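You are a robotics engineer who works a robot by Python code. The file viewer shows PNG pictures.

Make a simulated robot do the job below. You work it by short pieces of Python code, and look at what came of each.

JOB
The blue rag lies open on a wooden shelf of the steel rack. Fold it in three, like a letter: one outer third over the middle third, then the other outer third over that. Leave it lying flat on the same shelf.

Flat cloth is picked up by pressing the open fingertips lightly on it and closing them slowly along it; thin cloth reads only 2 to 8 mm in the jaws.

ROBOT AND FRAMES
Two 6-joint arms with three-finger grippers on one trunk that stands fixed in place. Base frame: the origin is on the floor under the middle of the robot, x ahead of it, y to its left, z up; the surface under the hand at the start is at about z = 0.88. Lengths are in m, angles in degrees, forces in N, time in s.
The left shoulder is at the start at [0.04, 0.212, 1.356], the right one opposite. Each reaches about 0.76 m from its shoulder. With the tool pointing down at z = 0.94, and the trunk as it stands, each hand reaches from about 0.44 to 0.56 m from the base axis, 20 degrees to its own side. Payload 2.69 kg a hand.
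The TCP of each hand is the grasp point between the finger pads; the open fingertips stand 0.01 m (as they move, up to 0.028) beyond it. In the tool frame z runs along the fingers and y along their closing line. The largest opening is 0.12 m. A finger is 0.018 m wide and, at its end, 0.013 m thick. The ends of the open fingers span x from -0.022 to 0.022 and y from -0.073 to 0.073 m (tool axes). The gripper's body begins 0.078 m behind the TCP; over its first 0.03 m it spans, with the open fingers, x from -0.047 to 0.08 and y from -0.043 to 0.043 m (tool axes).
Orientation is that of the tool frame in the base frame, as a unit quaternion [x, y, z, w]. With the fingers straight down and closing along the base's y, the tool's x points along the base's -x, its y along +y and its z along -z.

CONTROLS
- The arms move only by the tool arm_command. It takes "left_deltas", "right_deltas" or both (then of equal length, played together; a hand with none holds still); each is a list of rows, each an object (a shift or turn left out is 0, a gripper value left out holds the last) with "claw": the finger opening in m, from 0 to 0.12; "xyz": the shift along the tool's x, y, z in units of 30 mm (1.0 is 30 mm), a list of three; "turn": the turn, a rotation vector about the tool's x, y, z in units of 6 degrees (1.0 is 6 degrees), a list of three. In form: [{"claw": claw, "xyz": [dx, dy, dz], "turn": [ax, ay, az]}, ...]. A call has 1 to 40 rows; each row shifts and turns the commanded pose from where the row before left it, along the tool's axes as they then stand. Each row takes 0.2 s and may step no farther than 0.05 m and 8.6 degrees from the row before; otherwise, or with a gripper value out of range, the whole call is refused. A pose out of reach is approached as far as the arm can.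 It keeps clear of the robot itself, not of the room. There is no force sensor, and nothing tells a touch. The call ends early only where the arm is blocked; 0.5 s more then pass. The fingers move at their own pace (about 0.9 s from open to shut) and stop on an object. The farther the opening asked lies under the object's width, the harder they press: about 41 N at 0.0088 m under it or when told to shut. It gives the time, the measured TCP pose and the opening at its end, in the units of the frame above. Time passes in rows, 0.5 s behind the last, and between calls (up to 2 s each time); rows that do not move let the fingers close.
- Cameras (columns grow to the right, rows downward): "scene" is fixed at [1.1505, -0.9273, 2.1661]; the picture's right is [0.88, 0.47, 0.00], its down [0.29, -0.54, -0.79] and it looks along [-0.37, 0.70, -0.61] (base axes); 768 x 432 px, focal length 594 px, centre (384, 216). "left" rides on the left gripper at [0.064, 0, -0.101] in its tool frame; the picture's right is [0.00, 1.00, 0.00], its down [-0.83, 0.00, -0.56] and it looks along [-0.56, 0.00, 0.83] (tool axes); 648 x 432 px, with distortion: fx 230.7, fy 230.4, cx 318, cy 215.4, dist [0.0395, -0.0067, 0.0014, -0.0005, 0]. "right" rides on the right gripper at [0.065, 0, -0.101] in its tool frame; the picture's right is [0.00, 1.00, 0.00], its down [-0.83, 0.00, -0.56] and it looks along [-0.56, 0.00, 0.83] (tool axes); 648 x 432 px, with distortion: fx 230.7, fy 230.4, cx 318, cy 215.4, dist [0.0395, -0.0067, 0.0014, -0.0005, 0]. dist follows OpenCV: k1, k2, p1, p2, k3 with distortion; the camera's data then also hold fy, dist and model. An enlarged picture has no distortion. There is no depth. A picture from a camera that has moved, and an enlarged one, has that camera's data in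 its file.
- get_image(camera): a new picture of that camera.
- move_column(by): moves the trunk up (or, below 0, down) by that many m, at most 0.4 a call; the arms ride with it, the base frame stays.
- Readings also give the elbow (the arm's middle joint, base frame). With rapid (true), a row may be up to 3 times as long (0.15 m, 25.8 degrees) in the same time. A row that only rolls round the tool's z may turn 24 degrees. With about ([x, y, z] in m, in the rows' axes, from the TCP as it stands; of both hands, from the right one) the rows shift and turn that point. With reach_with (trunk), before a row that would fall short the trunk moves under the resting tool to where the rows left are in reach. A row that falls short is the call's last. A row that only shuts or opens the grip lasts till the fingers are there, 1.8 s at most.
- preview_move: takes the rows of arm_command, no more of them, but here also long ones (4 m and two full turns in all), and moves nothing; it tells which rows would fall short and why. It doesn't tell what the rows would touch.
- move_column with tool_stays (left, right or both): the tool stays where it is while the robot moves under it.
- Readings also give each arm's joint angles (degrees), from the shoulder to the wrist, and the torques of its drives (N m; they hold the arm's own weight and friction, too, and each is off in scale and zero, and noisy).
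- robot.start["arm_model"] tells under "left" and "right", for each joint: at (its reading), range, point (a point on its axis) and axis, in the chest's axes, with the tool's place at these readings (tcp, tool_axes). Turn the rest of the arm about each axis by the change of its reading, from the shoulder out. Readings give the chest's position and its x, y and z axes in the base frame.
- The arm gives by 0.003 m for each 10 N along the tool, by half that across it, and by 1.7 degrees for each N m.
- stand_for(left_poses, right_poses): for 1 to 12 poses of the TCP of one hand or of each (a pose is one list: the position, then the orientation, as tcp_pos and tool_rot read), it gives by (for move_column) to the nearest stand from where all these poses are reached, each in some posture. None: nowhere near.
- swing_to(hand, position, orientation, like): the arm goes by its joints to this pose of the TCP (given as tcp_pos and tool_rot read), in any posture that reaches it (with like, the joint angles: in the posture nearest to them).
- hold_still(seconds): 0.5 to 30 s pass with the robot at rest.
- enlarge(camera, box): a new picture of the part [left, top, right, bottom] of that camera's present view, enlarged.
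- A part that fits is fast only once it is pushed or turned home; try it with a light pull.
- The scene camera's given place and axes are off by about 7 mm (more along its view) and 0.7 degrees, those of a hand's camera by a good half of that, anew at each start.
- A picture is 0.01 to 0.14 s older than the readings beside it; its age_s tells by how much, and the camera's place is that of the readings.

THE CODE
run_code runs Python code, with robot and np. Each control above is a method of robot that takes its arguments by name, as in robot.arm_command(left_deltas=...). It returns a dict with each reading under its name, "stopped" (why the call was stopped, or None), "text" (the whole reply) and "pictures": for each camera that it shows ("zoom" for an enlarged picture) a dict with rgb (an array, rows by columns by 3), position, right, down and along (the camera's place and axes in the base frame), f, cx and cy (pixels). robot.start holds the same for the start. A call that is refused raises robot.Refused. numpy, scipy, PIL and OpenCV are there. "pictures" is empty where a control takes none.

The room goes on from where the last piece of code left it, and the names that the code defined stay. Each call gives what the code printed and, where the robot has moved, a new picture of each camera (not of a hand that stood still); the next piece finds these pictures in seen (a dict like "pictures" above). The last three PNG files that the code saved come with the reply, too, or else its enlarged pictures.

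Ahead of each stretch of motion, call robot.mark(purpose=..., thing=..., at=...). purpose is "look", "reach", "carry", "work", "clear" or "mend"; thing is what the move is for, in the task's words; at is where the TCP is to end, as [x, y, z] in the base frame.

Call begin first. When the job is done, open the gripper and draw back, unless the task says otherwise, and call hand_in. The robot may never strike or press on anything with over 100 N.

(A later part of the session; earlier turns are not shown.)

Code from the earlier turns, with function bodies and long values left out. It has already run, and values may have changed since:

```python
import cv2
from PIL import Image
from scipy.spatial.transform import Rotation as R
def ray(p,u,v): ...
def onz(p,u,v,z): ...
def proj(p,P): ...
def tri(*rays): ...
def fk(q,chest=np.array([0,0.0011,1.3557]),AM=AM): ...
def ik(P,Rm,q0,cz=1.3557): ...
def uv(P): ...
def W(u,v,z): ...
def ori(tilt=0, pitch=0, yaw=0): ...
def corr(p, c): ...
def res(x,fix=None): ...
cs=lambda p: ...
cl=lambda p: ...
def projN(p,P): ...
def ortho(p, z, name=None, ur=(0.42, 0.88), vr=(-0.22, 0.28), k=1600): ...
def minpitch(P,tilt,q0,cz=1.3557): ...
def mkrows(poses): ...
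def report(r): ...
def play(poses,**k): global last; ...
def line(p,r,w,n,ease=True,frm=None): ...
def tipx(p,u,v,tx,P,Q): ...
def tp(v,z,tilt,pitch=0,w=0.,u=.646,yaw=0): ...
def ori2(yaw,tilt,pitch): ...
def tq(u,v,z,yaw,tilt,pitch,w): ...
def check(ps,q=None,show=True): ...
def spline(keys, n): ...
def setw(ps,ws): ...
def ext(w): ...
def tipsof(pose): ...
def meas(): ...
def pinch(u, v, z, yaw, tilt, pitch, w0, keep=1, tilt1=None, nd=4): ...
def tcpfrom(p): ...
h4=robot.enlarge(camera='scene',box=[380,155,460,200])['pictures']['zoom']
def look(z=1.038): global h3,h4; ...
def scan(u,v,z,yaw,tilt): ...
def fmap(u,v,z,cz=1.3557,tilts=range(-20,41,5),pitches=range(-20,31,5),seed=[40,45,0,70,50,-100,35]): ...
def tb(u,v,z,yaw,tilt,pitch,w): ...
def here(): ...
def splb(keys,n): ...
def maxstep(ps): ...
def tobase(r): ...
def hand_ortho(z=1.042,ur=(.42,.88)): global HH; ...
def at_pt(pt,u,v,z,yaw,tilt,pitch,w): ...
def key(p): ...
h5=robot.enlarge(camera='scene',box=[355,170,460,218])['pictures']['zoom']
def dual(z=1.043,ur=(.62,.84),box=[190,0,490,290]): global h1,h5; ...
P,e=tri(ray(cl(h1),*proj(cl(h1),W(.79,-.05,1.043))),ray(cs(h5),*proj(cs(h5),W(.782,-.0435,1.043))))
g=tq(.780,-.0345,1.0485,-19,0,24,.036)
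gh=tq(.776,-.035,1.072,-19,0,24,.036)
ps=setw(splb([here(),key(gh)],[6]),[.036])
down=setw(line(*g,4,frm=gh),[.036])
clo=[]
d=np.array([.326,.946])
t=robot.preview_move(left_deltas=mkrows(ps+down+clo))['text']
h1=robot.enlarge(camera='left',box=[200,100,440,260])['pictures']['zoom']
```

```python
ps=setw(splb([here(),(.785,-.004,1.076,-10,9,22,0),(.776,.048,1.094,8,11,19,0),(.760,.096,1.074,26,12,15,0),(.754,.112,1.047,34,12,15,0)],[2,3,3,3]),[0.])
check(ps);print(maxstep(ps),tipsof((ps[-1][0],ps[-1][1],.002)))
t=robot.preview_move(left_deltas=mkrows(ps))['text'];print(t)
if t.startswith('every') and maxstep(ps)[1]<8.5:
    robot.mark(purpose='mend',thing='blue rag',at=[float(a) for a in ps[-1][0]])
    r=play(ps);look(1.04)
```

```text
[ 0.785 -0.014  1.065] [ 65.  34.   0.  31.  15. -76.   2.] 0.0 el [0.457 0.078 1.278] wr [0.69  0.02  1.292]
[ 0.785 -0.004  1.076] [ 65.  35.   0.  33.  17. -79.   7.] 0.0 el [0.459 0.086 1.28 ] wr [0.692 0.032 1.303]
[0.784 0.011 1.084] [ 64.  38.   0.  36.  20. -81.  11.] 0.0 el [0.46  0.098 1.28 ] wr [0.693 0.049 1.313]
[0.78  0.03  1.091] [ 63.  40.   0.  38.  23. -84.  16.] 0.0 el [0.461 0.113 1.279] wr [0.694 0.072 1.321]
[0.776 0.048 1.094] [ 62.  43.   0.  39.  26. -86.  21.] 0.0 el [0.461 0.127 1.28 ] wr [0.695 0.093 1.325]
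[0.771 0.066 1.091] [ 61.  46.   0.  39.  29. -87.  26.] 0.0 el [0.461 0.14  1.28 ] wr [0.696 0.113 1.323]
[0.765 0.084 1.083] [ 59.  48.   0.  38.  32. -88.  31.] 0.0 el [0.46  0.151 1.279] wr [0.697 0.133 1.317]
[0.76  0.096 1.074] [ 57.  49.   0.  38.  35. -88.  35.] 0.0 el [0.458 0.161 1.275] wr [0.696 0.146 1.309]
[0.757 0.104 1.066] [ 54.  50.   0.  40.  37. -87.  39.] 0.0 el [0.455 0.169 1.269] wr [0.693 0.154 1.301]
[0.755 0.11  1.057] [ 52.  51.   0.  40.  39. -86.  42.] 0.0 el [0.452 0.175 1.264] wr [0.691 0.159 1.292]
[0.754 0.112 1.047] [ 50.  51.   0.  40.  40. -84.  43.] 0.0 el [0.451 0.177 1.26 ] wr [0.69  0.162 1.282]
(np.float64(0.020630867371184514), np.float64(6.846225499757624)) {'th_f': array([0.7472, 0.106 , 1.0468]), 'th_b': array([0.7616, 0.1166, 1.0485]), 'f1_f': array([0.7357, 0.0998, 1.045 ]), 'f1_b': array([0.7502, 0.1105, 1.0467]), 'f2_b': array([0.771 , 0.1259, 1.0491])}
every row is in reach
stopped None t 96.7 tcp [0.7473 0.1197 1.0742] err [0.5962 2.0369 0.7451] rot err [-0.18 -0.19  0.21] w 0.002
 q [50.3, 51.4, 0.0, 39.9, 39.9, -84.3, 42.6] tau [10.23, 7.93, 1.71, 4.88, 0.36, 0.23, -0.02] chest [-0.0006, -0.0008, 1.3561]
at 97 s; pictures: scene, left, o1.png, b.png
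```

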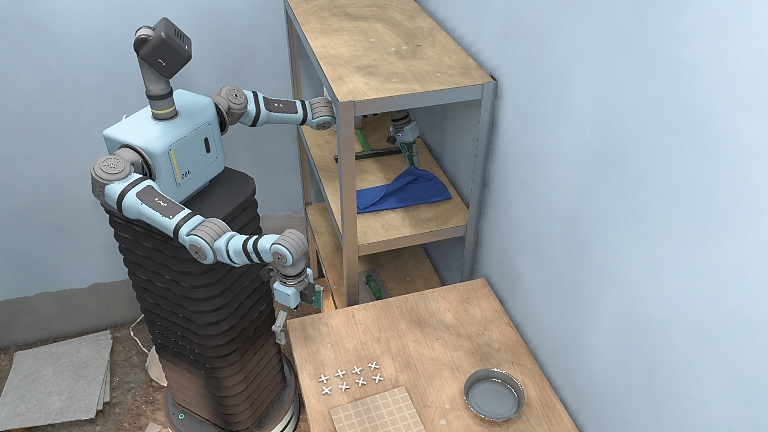

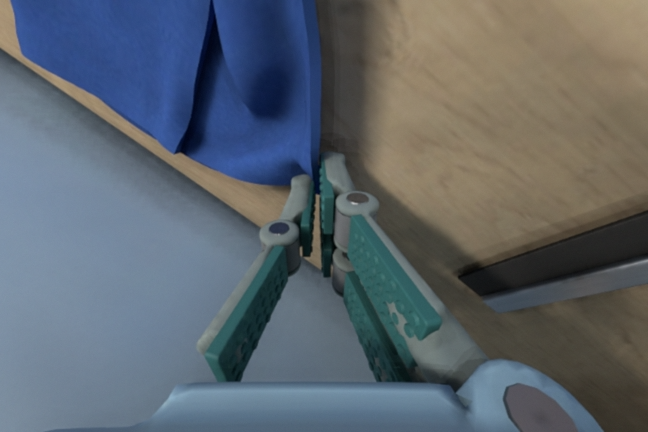

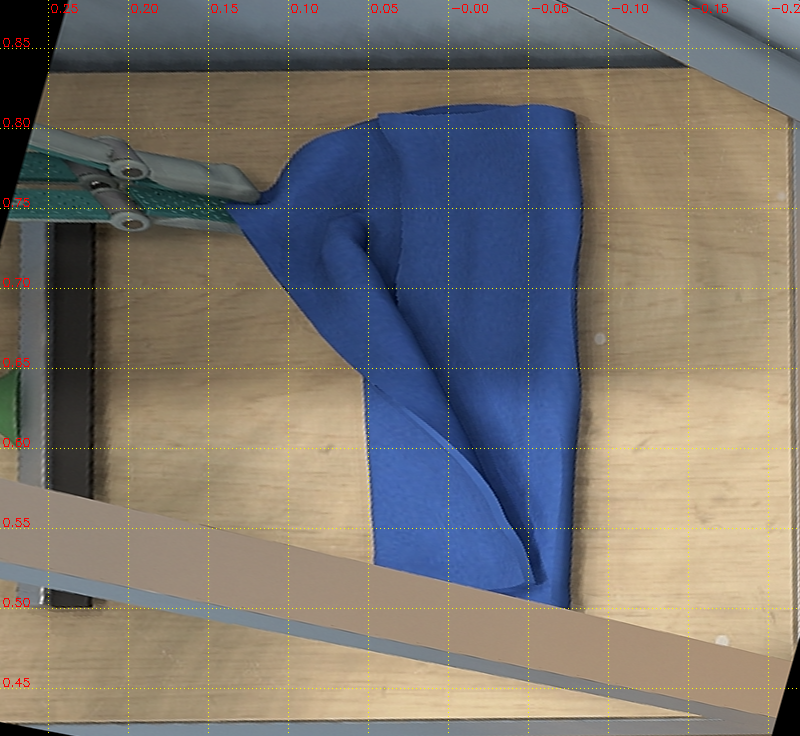

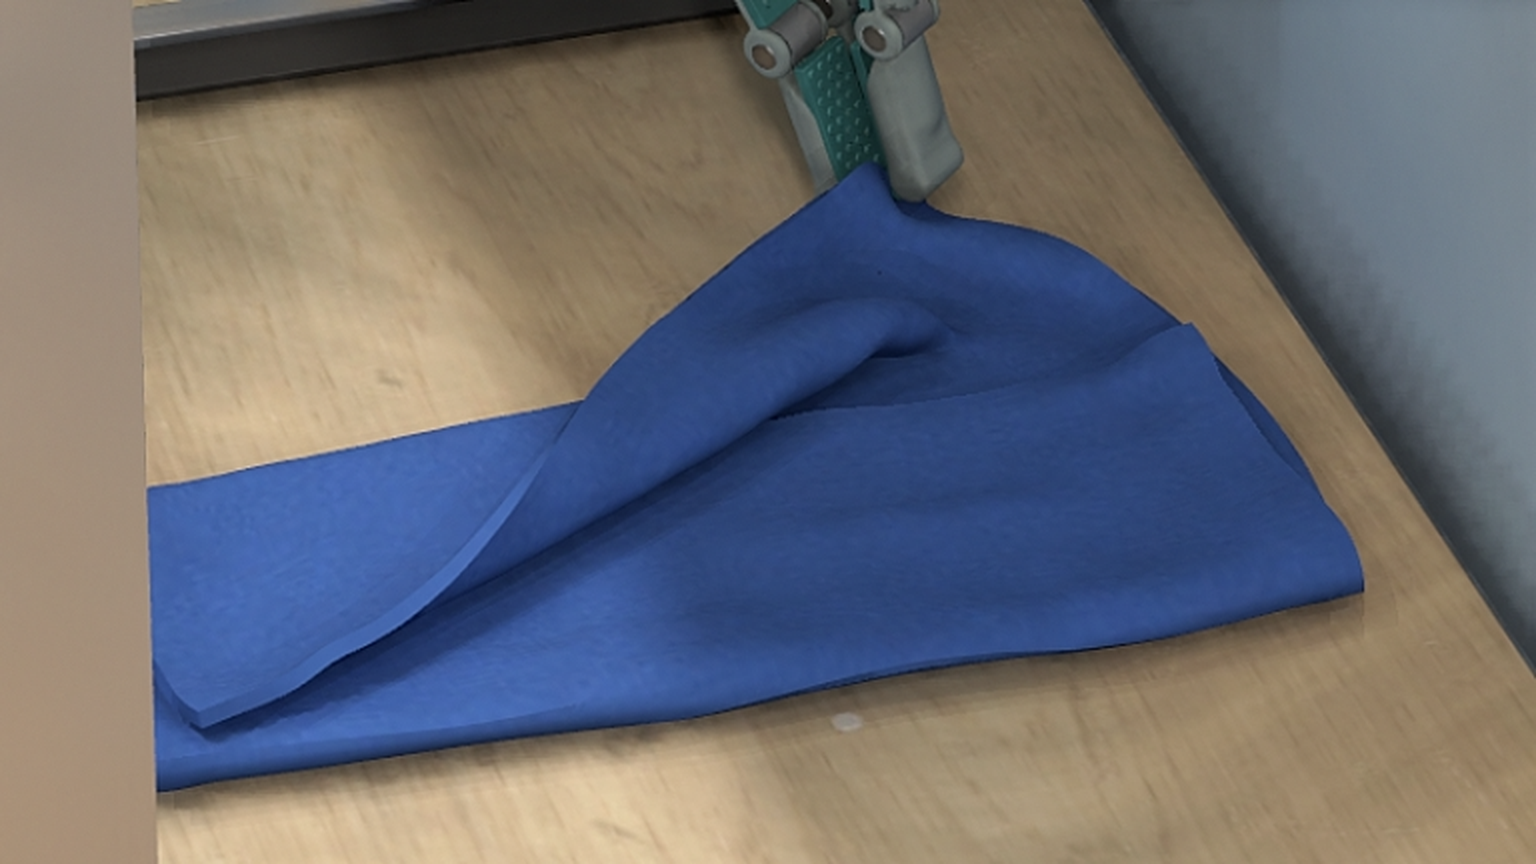

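```python
ps=setw(splb([here(),(.752,.128,1.045,34,10,14,0),(.751,.132,1.05,34,8,14,0),(.735,.10,1.09,20,8,14,0),(.705,0.0,1.085,0,4,12,0)],[2,2,3,5]),[0,0,.016,.03,.03,.03,.05,.07,.09])
check(ps);print(maxstep(ps))
t=robot.preview_move(left_deltas=mkrows(ps))['text'];print(t)
if t.startswith('every') and maxstep(ps)[1]<8.5:
    robot.mark(purpose='mend',thing='blue rag',at=[float(a) for a in ps[-1][0]])
    r=play(ps);look(1.04);dual(1.039,ur=(.62,.84),box=[170,0,520,290])
```

```text
[0.753 0.122 1.045] [ 51.  51.   0.  38.  39. -85.  41.] 0.0 el [0.452 0.177 1.264] wr [0.692 0.168 1.282]
[0.752 0.128 1.045] [ 52.  52.   0.  37.  38. -85.  41.] 0.0 el [0.452 0.177 1.265] wr [0.692 0.17  1.282]
[0.752 0.131 1.046] [ 52.  52.   0.  38.  37. -86.  41.] 0.0 el [0.452 0.177 1.265] wr [0.692 0.167 1.285]
[0.751 0.132 1.05 ] [ 52.  52.   0.  39.  36. -87.  42.] 0.0 el [0.452 0.178 1.264] wr [0.691 0.166 1.289]
[0.748 0.127 1.062] [ 51.  52.   0.  44.  37. -90.  41.] 0.0 el [0.451 0.18  1.263] wr [0.688 0.16  1.301]
[0.741 0.114 1.081] [ 50.  52.   0.  50.  37. -94.  39.] 0.0 el [0.45  0.181 1.261] wr [0.681 0.148 1.319]
[0.735 0.1   1.09 ] [ 49.  51.   0.  55.  37. -97.  37.] 0.0 el [0.45  0.178 1.258] wr [0.675 0.133 1.329]
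[0.729 0.085 1.09 ] [ 49.  50.   0.  58.  36. -99.  35.] 0.0 el [0.448 0.173 1.252] wr [0.67  0.118 1.329]
[0.723 0.067 1.09 ] [  49.   47.    0.   60.   34. -100.   33.] 0.0 el [0.448 0.162 1.247] wr [0.665 0.098 1.329]
[0.717 0.047 1.089] [  50.   44.    0.   61.   31. -102.   31.] 0.0 el [0.448 0.146 1.243] wr [0.661 0.074 1.329]
[0.711 0.025 1.087] [  52.   40.    0.   61.   26. -104.   28.] 0.0 el [0.448 0.125 1.24 ] wr [0.657 0.047 1.329]
[0.705 0.    1.085] [  54.   36.    0.   60.   21. -105.   25.] 0.0 el [0.446 0.102 1.239] wr [0.653 0.017 1.327]
(np.float64(0.026161871061599208), np.float64(5.777299880525687))
every row is in reach
stopped None t 99.6 tcp [0.699  0.0027 1.1146] err [-0.1839  0.7603  2.2786] rot err [-0.22  0.01  0.03] w 0.0899
 q [54.2, 36.0, 0.0, 60.1, 21.2, -105.3, 24.7] tau [11.44, 4.97, 1.54, 5.55, 0.15, 0.29, 0.07] chest [-0.0005, -0.0012, 1.3561]
at 100 s; pictures: scene, left, o1.png, b.png, c.png
```

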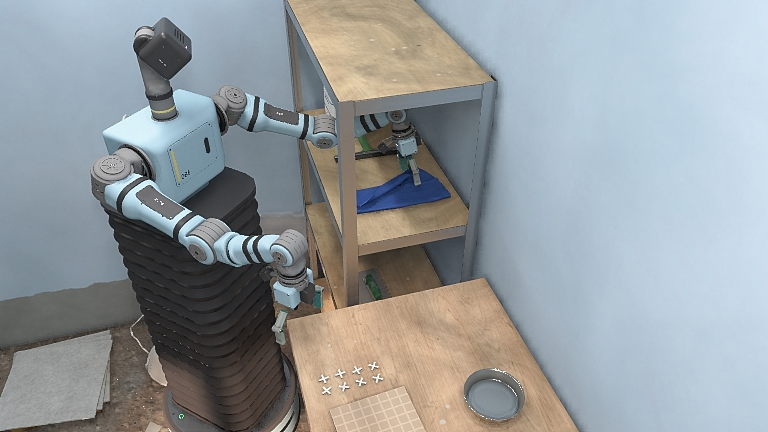

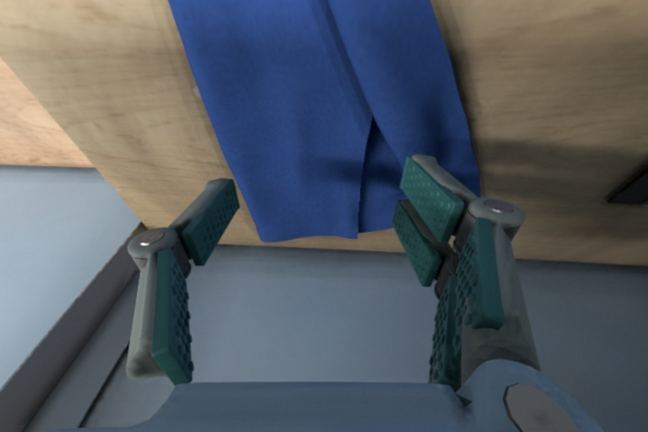

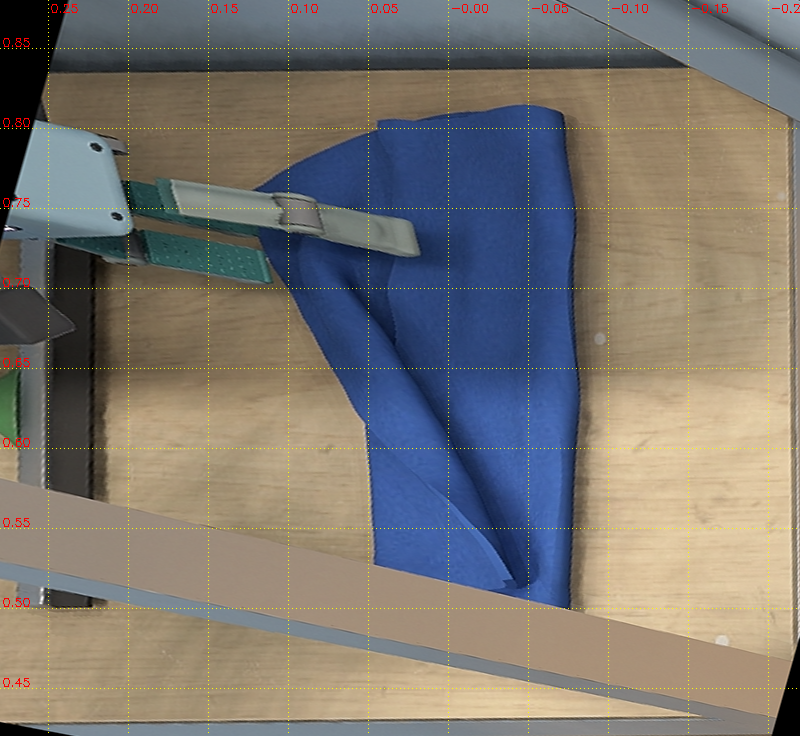

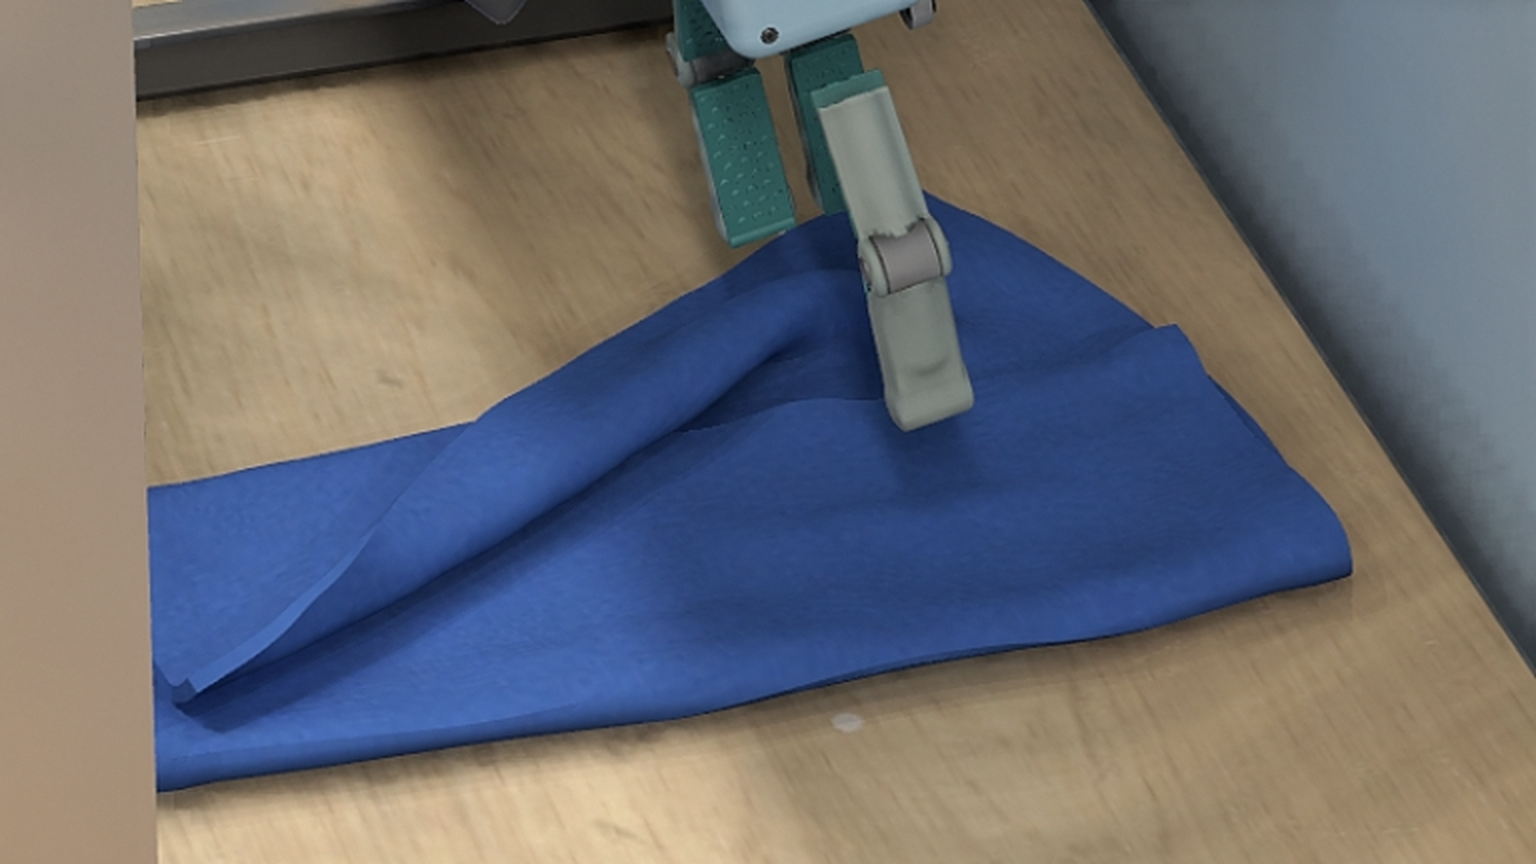

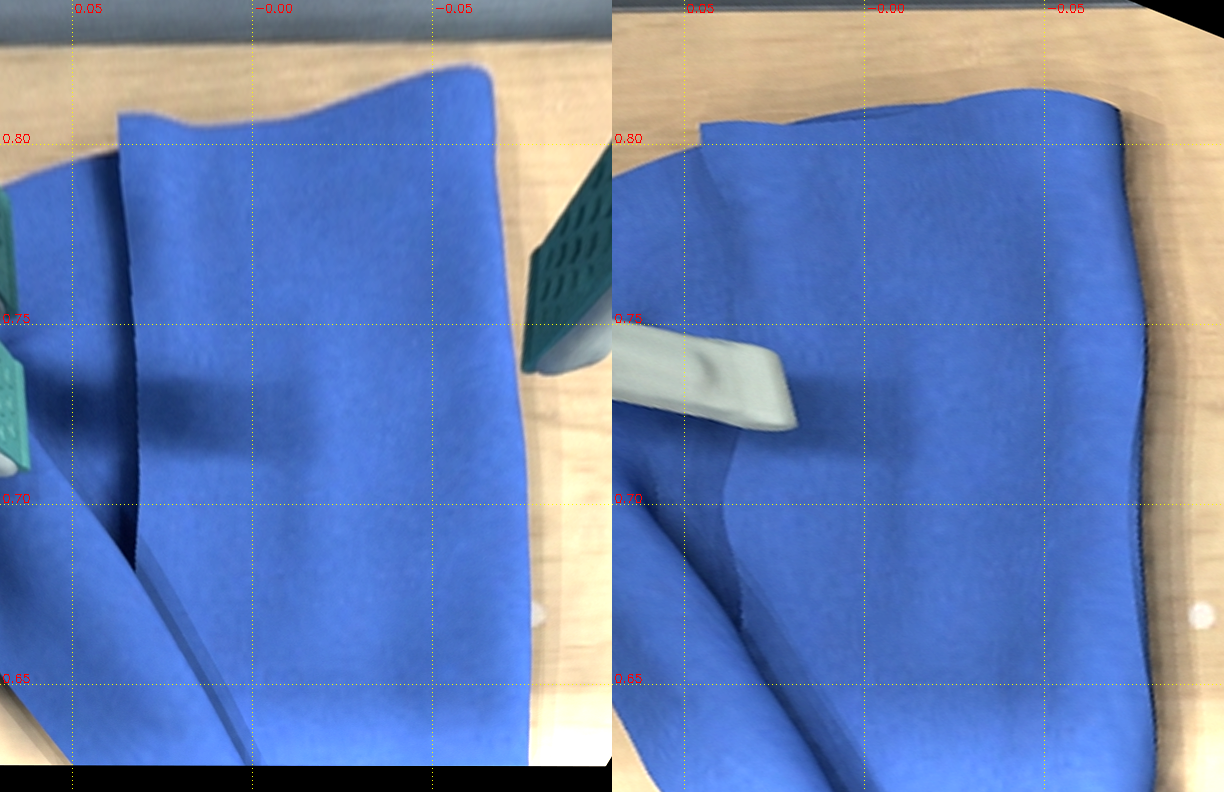

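```python
HH=seen['left'];Pm,Rm_,wm=meas();Qm=R.from_matrix(Rm_)
h1=robot.enlarge(camera='left',box=[190,130,460,310])['pictures']['zoom']
print(ext(.09),ext(.106))
for xx,sg in [(.009,-1),(-.009,-1),(.022,1),(.004,1)]:print(proj(cl(h1),Pm+Rm_@np.array([xx,sg*wm/2,ext(wm)])))
im=h1['rgb'].copy()
for xx,sg in [(.009,-1),(-.009,-1),(.022,1),(.004,1),(-.022,1)]:
    for e,c in [(0,(255,0,0)),(.002,(255,255,0))]:
        a=proj(cl(h1),Pm+Rm_@np.array([xx,sg*wm/2,ext(wm)+e]));cv2.circle(im,(int(round(a[0])),int(round(a[1]))),1,c,-1)
Image.fromarray(im).resize((1296,872),Image.LANCZOS).save('c.png')
```

```text
0.019560319734686946 0.01500735254367722
[104.     126.1298]
[119.5802 195.1022]
[525.3777  67.3765]
[508.4653 145.279 ]
at 100 s; pictures: c.png
```

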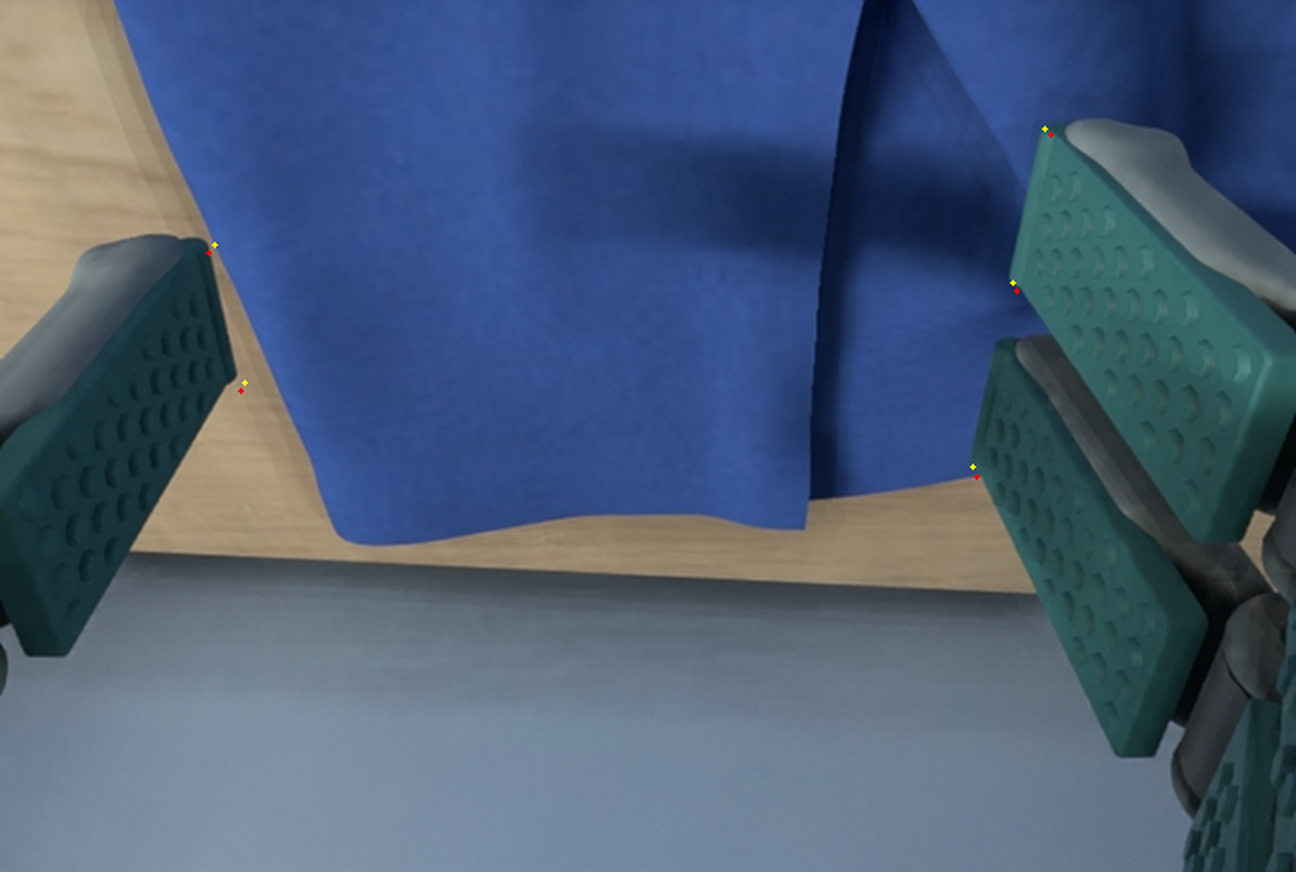

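```python
def ext2(w):
    h=w/2-.0165;return .028-(.062-np.sqrt(.062**2-h*h))
def tips2(pose):
    p,r,w=pose;e=ext2(w)
    return {n:uv(p+r@np.array([x,sg*w/2,e])).round(4) for n,x,sg in [('th_f',.009,-1),('f1_f',.022,1),('f2_b',-.022,1)]}
def sp(w,z=1.0315,u=.722,v=.0395,yaw=-18,tilt=2,pitch=13):return at_pt((.022,w/2,ext2(w)),u,v,z,yaw,tilt,pitch,w)
wsq=[.0945,.099,.1035,.108]
g=sp(.09);gh=sp(.09,z=1.055)
dn=setw(splb([here(),key(gh),key(g)],[4,4]),[.09])
st=[sp(w,tilt=2*.09/w) for w in wsq];st=setw(st+[st[-1]],[.09]+wsq)
print(tips2(g),tips2(st[-1]));check([gh,g,st[-1]]);print(maxstep(dn))
t=robot.preview_move(left_deltas=mkrows(dn+st))['text'];print(t)
if t.startswith('every') and maxstep(dn)[1]<8.5:
    robot.mark(purpose='mend',thing='blue rag',at=[float(a) for a in st[-1][0]])
    r=play(dn+st);look(1.04);print(tips2(meas()));dual(1.039,ur=(.62,.84),box=[100,0,560,300])
```

```text
{'th_f': array([ 0.7063, -0.0499,  1.0376]), 'f1_f': array([0.722 , 0.0395, 1.0315]), 'f2_b': array([0.7629, 0.0266, 1.0414])} {'th_f': array([ 0.7007, -0.067 ,  1.0376]), 'f1_f': array([0.722 , 0.0395, 1.0315]), 'f2_b': array([0.7629, 0.0265, 1.0414])}
[ 0.73  -0.01   1.055] [ 60.  34.   0.  41.  18. -92.   1.] 0.0 el [0.452 0.084 1.259] wr [0.679 0.015 1.297]
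[ 0.73  -0.01   1.031] [ 59.  33.   0.  39.  19. -88.   1.] 0.0 el [0.45  0.083 1.253] wr [0.679 0.015 1.273]
[ 0.728 -0.02   1.026] [ 59.  32.   0.  37.  17. -87.   1.] 0.0 el [0.448 0.076 1.252] wr [0.677 0.004 1.268]
(np.float64(0.012832461756781337), np.float64(6.639903908984534))
every row is in reach
stopped None t 102.3 tcp [ 0.7224 -0.0151  1.0528] err [-0.1901  1.6931 -0.1906] rot err [-0.29  0.11  0.1 ] w 0.1087
 q [59.4, 32.0, 0.0, 37.1, 17.1, -87.1, 0.9] tau [12.02, 2.58, 1.51, 5.09, 0.4, 0.13, -0.02] chest [-0.001, -0.0014, 1.3561]
{'th_f': array([ 0.7003, -0.0655,  1.0374]), 'f1_f': array([0.7219, 0.0417, 1.0319]), 'f2_b': array([0.7628, 0.0286, 1.0417])}
at 102 s; pictures: scene, left, o1.png, b.png, c.png
```

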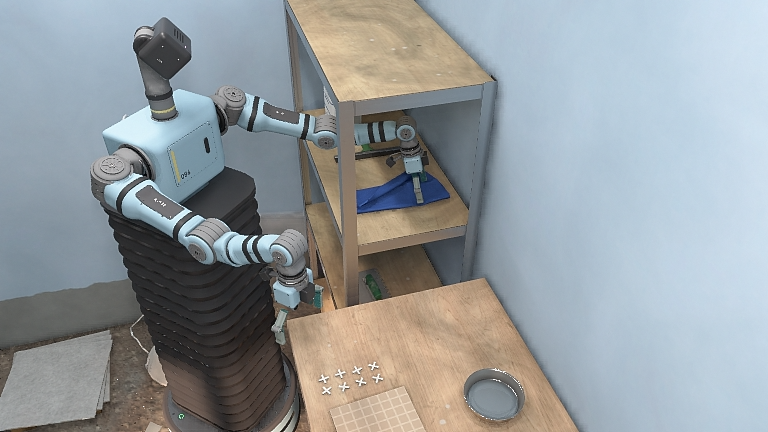

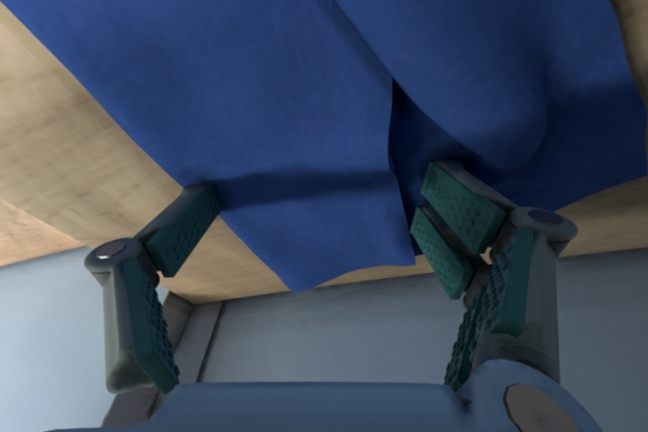

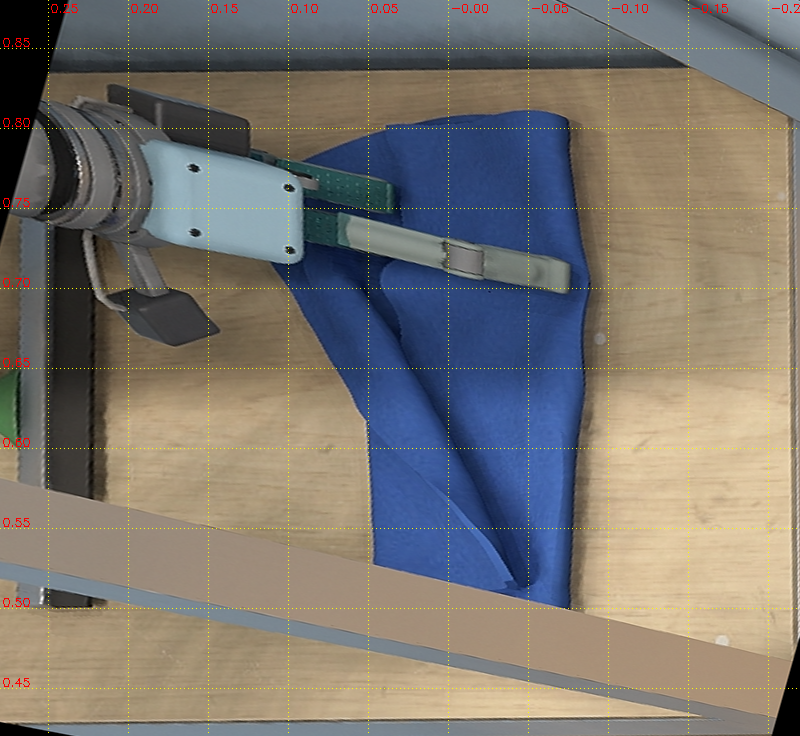

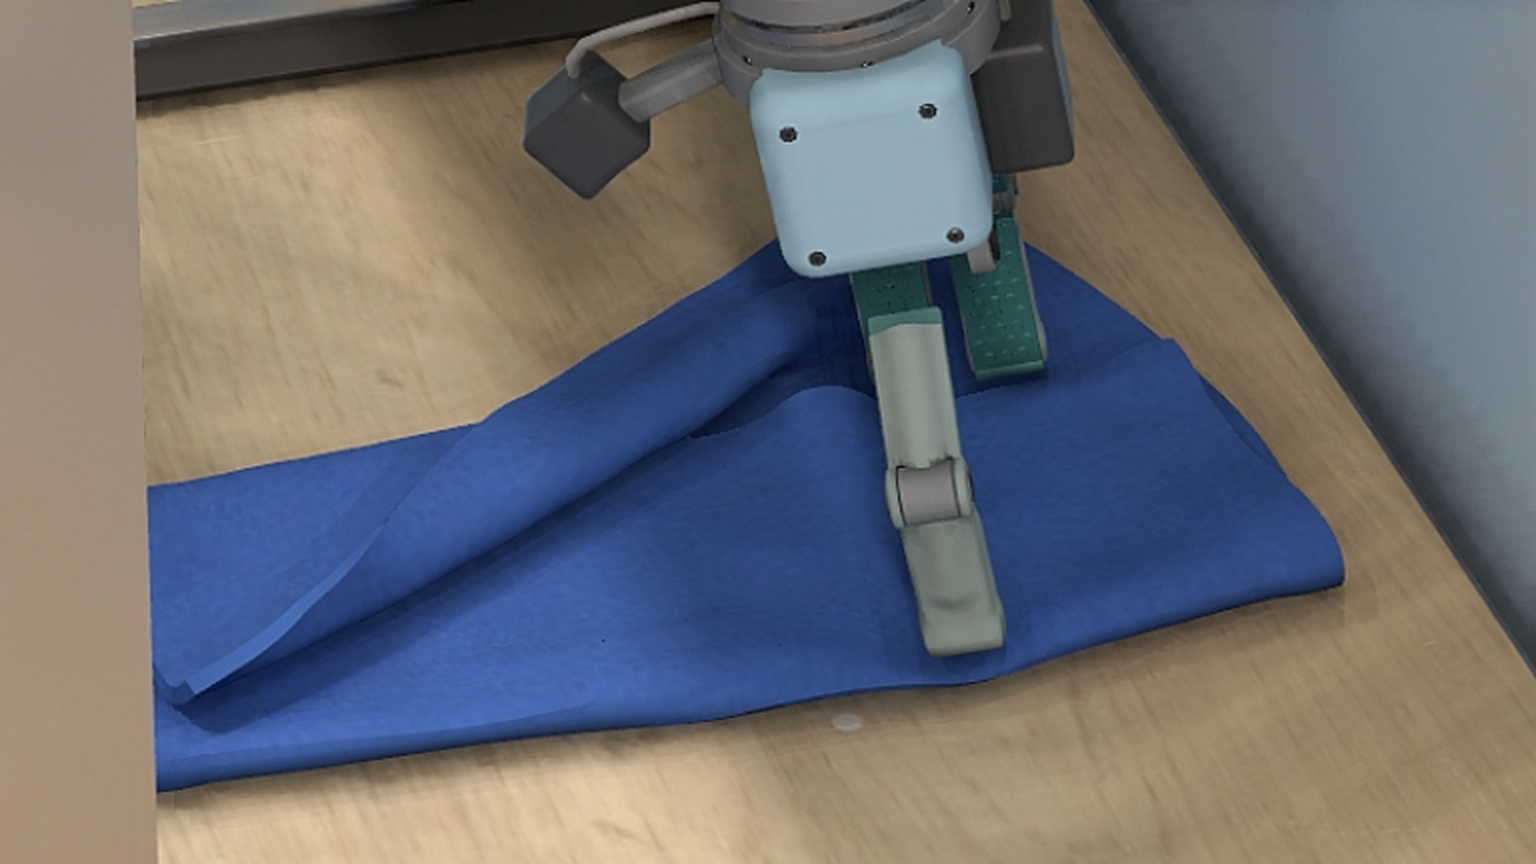

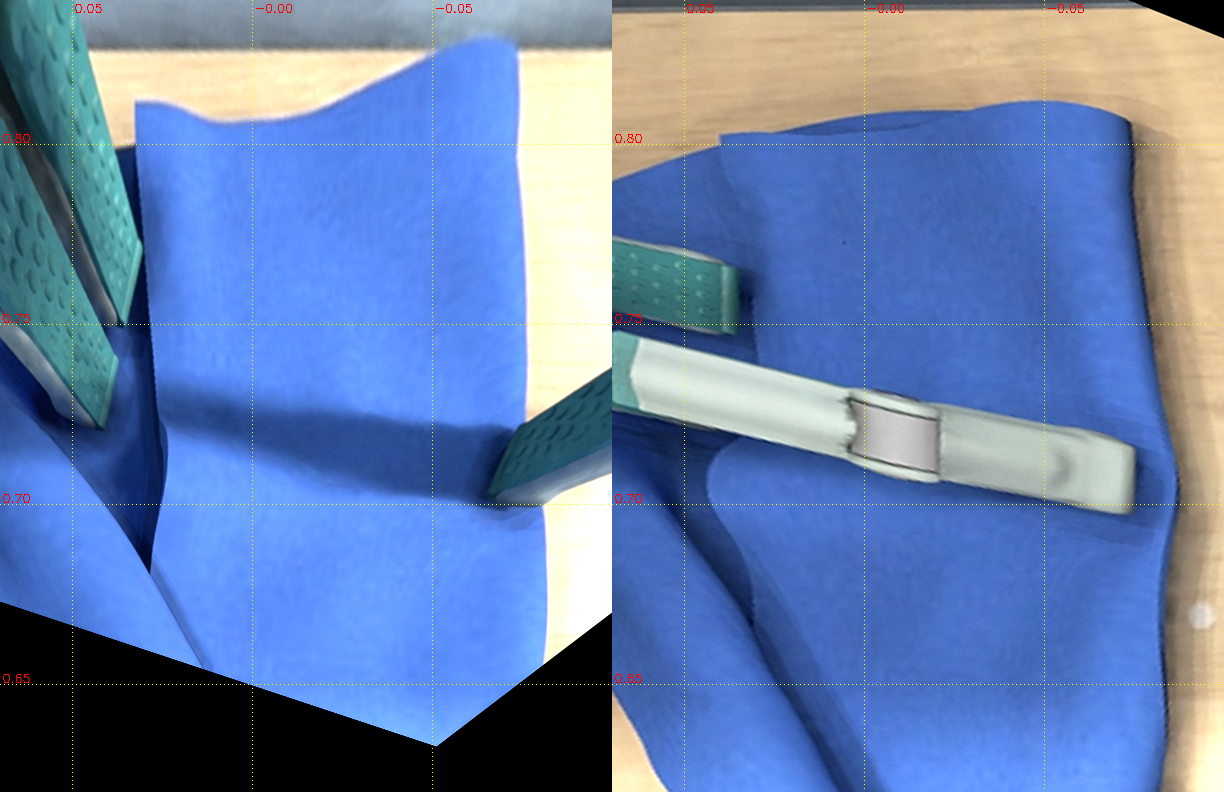

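```python
up=sp(.108,z=1.06)
gh=tq(.752,.112,1.064,32,0,18,.04)
ps=setw(splb([here(),key(up),(.745,.06,1.082,12,2,16,0),key(gh)],[2,5,4]),[.108,.108,.09,.07,.055,.04])
check(ps);print(maxstep(ps))
t=robot.preview_move(left_deltas=mkrows(ps))['text'];print(t)
if t.startswith('every') and maxstep(ps)[1]<8.5:
    robot.mark(purpose='reach',thing='blue rag',at=[float(a) for a in tq(.752,.112,1.034,32,0,18,.04)[0]])
    r=play(ps);look(1.04)
    h1=robot.enlarge(camera='left',box=[130,40,470,270])['pictures']['zoom'];Image.fromarray(h1['rgb']).save('c.png')
```

```text
[ 0.728 -0.02   1.042] [ 60.  32.   0.  40.  18. -90.   2.] 0.0 el [0.45  0.077 1.256] wr [0.678 0.005 1.284]
[ 0.728 -0.02   1.055] [ 61.  33.   0.  41.  17. -92.   2.] 0.0 el [0.451 0.078 1.259] wr [0.678 0.006 1.296]
[ 0.73  -0.014  1.063] [ 60.  33.   0.  43.  18. -94.   4.] 0.0 el [0.452 0.082 1.259] wr [0.677 0.011 1.304]
[0.733 0.002 1.07 ] [ 59.  35.   0.  46.  19. -95.  10.] 0.0 el [0.452 0.093 1.257] wr [0.676 0.023 1.311]
[0.737 0.022 1.076] [ 57.  38.   0.  49.  20. -96.  17.] 0.0 el [0.453 0.106 1.254] wr [0.675 0.04  1.316]
[0.742 0.043 1.081] [ 56.  40.   0.  51.  21. -96.  24.] 0.0 el [0.453 0.119 1.253] wr [0.675 0.056 1.319]
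[0.745 0.06  1.082] [ 55.  42.   0.  51.  21. -96.  29.] 0.0 el [0.453 0.128 1.254] wr [0.677 0.068 1.321]
[0.747 0.074 1.081] [ 55.  42.   0.  50.  20. -96.  33.] 0.0 el [0.454 0.131 1.256] wr [0.679 0.075 1.32 ]
[0.749 0.087 1.077] [ 56.  42.   0.  49.  17. -96.  37.] 0.0 el [0.454 0.13  1.257] wr [0.681 0.076 1.316]
[0.751 0.1   1.072] [ 56.  42.   0.  47.  13. -95.  41.] 0.0 el [0.455 0.127 1.258] wr [0.684 0.075 1.31 ]
[0.752 0.112 1.064] [ 57.  41.   0.  43.   9. -93.  44.] 0.0 el [0.455 0.121 1.259] wr [0.687 0.071 1.3  ]
(np.float64(0.021089563380045463), np.float64(7.846544073184663))
every row is in reach
stopped None t 104.9 tcp [0.7446 0.1092 1.0917] err [-0.085   1.8161  1.0704] rot err [-0.   -0.27 -0.13] w 0.0399
 q [56.7, 41.2, 0.0, 44.3, 9.1, -94.0, 44.6] tau [10.5, 5.22, 1.75, 5.25, -0.21, 0.23, 0.01] chest [-0.0003, -0.0007, 1.3561]
at 105 s; pictures: scene, left, o1.png, b.png, c.png
```

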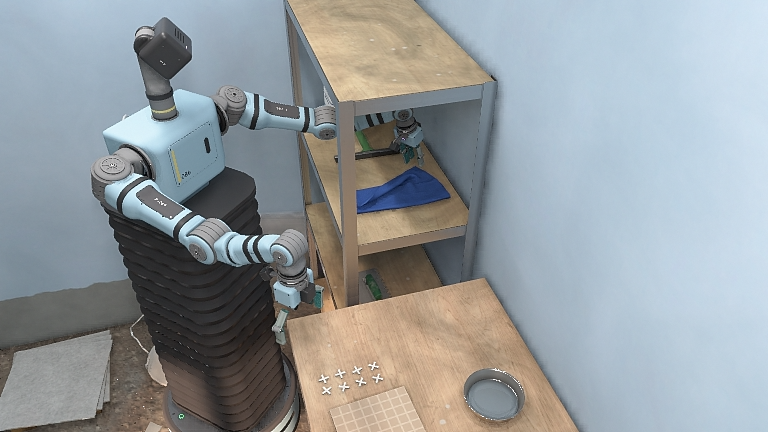

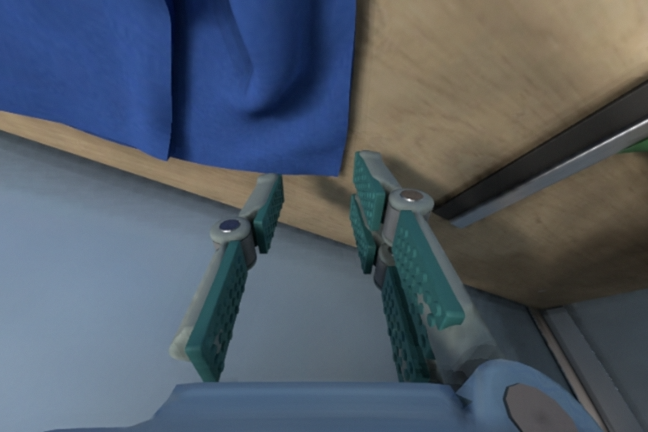

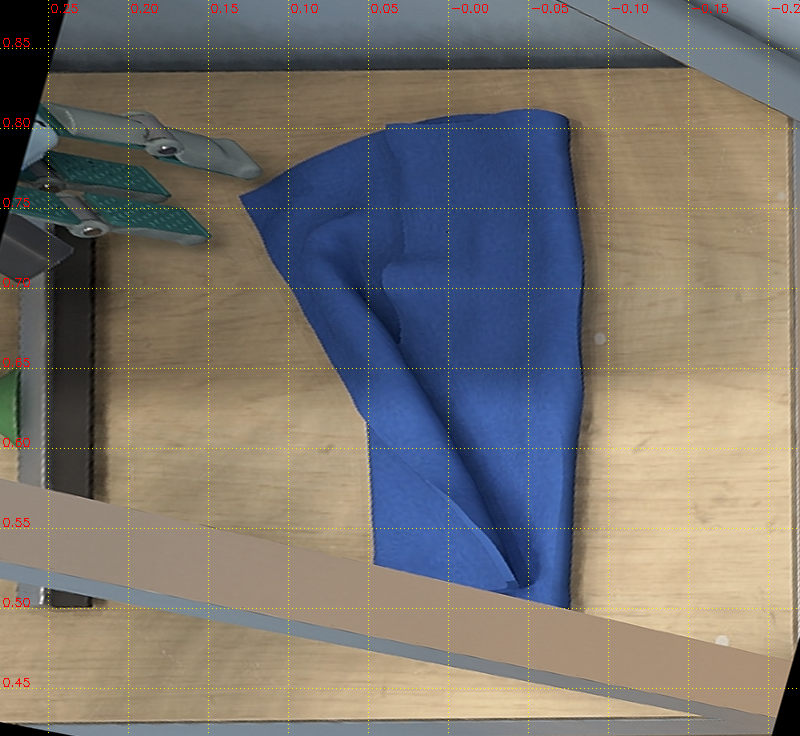

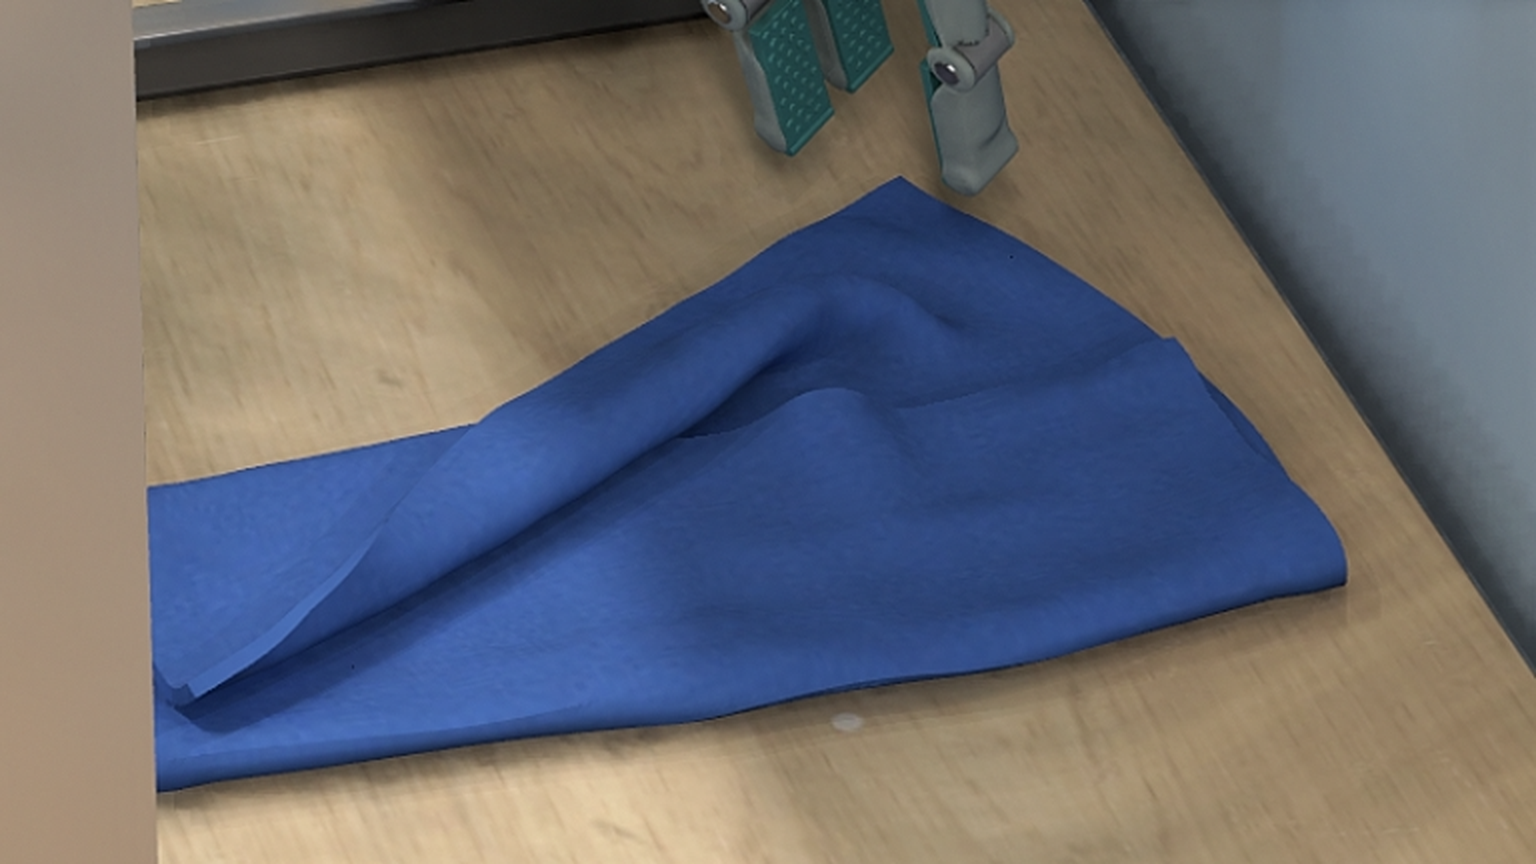

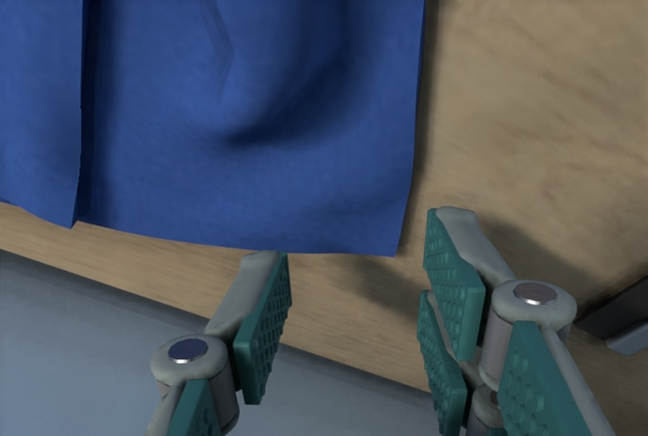

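```python
P,e=tri(ray(cl(h1),395,256),ray(cs(h4),901/2,177/2));print('K',uv(P),e)
P,e=tri(ray(cl(h1),72,227),ray(cs(h4),1170/2,338/2));print('flap corner',uv(P),e)
for a in [(413,150),(423,20),(260,250),(80,220)]:print(uv(onz(cl(h1),*a,1.036)))
print(tipsof(meas()))
print(tipsof(tq(.7535,.113,1.033,31,-3,18,.04)))
```

```text
K [0.7607 0.1364 1.0353] [np.float64(0.0003289780458021736), np.float64(0.0003289780458025857)]
flap corner [0.7995 0.0322 1.045 ] [np.float64(0.0007241480194554888), np.float64(0.0007241480194558023)]
[0.7226 0.1157 1.036 ]
[0.6942 0.097  1.036 ]
[0.785  0.0913 1.036 ]
[0.8056 0.032  1.036 ]
{'th_f': array([0.7552, 0.0923, 1.063 ]), 'th_b': array([0.7697, 0.1014, 1.0687]), 'f1_f': array([0.7235, 0.1195, 1.0589]), 'f1_b': array([0.738 , 0.1286, 1.0646]), 'f2_b': array([0.7589, 0.1418, 1.0727])}
{'th_f': array([0.7562, 0.0914, 1.0299]), 'th_b': array([0.771 , 0.1   , 1.0354]), 'f1_f': array([0.7249, 0.1195, 1.028 ]), 'f1_b': array([0.7397, 0.1281, 1.0335]), 'f2_b': array([0.7612, 0.1404, 1.0415])}
at 105 s; pictures: none, as the robot has not moved
```

```python
down,clo=pinch(.756,.1145,1.0335,30,-3,19,.04,keep=-.8,tilt1=-2)
check([down[-1],clo[-1]]);print(tipsof(down[-1]))
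t=robot.preview_move(left_deltas=mkrows(down+clo))['text'];print(t)
if t.startswith('every'):
    r=play(down+clo);look(1.04)
    h1=robot.enlarge(camera='left',box=[170,70,470,270])['pictures']['zoom'];Image.fromarray(h1['rgb']).save('c.png')
```

```text
[0.756 0.115 1.034] [ 59.  38.   0.  33.   4. -85.  42.] 0.0 el [0.456 0.107 1.262] wr [0.692 0.063 1.268]
[0.762 0.103 1.034] [ 64.  37.   0.  26.   1. -81.  42.] 0.0 el [0.46  0.096 1.278] wr [0.697 0.056 1.268]
{'th_f': array([0.7583, 0.0929, 1.0302]), 'th_b': array([0.7732, 0.1012, 1.0361]), 'f1_f': array([0.7276, 0.1216, 1.0281]), 'f1_b': array([0.7425, 0.1298, 1.034 ]), 'f2_b': array([0.764 , 0.1417, 1.0424])}
every row is in reach
stopped None t 107.9 tcp [0.7538 0.1015 1.0627] err [-1.1732  3.4374  2.7416] rot err [-0.36 -0.16  0.35] w 0.0042
 q [64.8, 37.2, 0.0, 24.2, 0.6, -80.7, 40.9] tau [11.1, 3.35, 1.68, 4.49, 0.4, 0.49, 0.03] chest [-0.0008, -0.0001, 1.3555]
at 108 s; pictures: scene, left, o1.png, b.png, c.png
```

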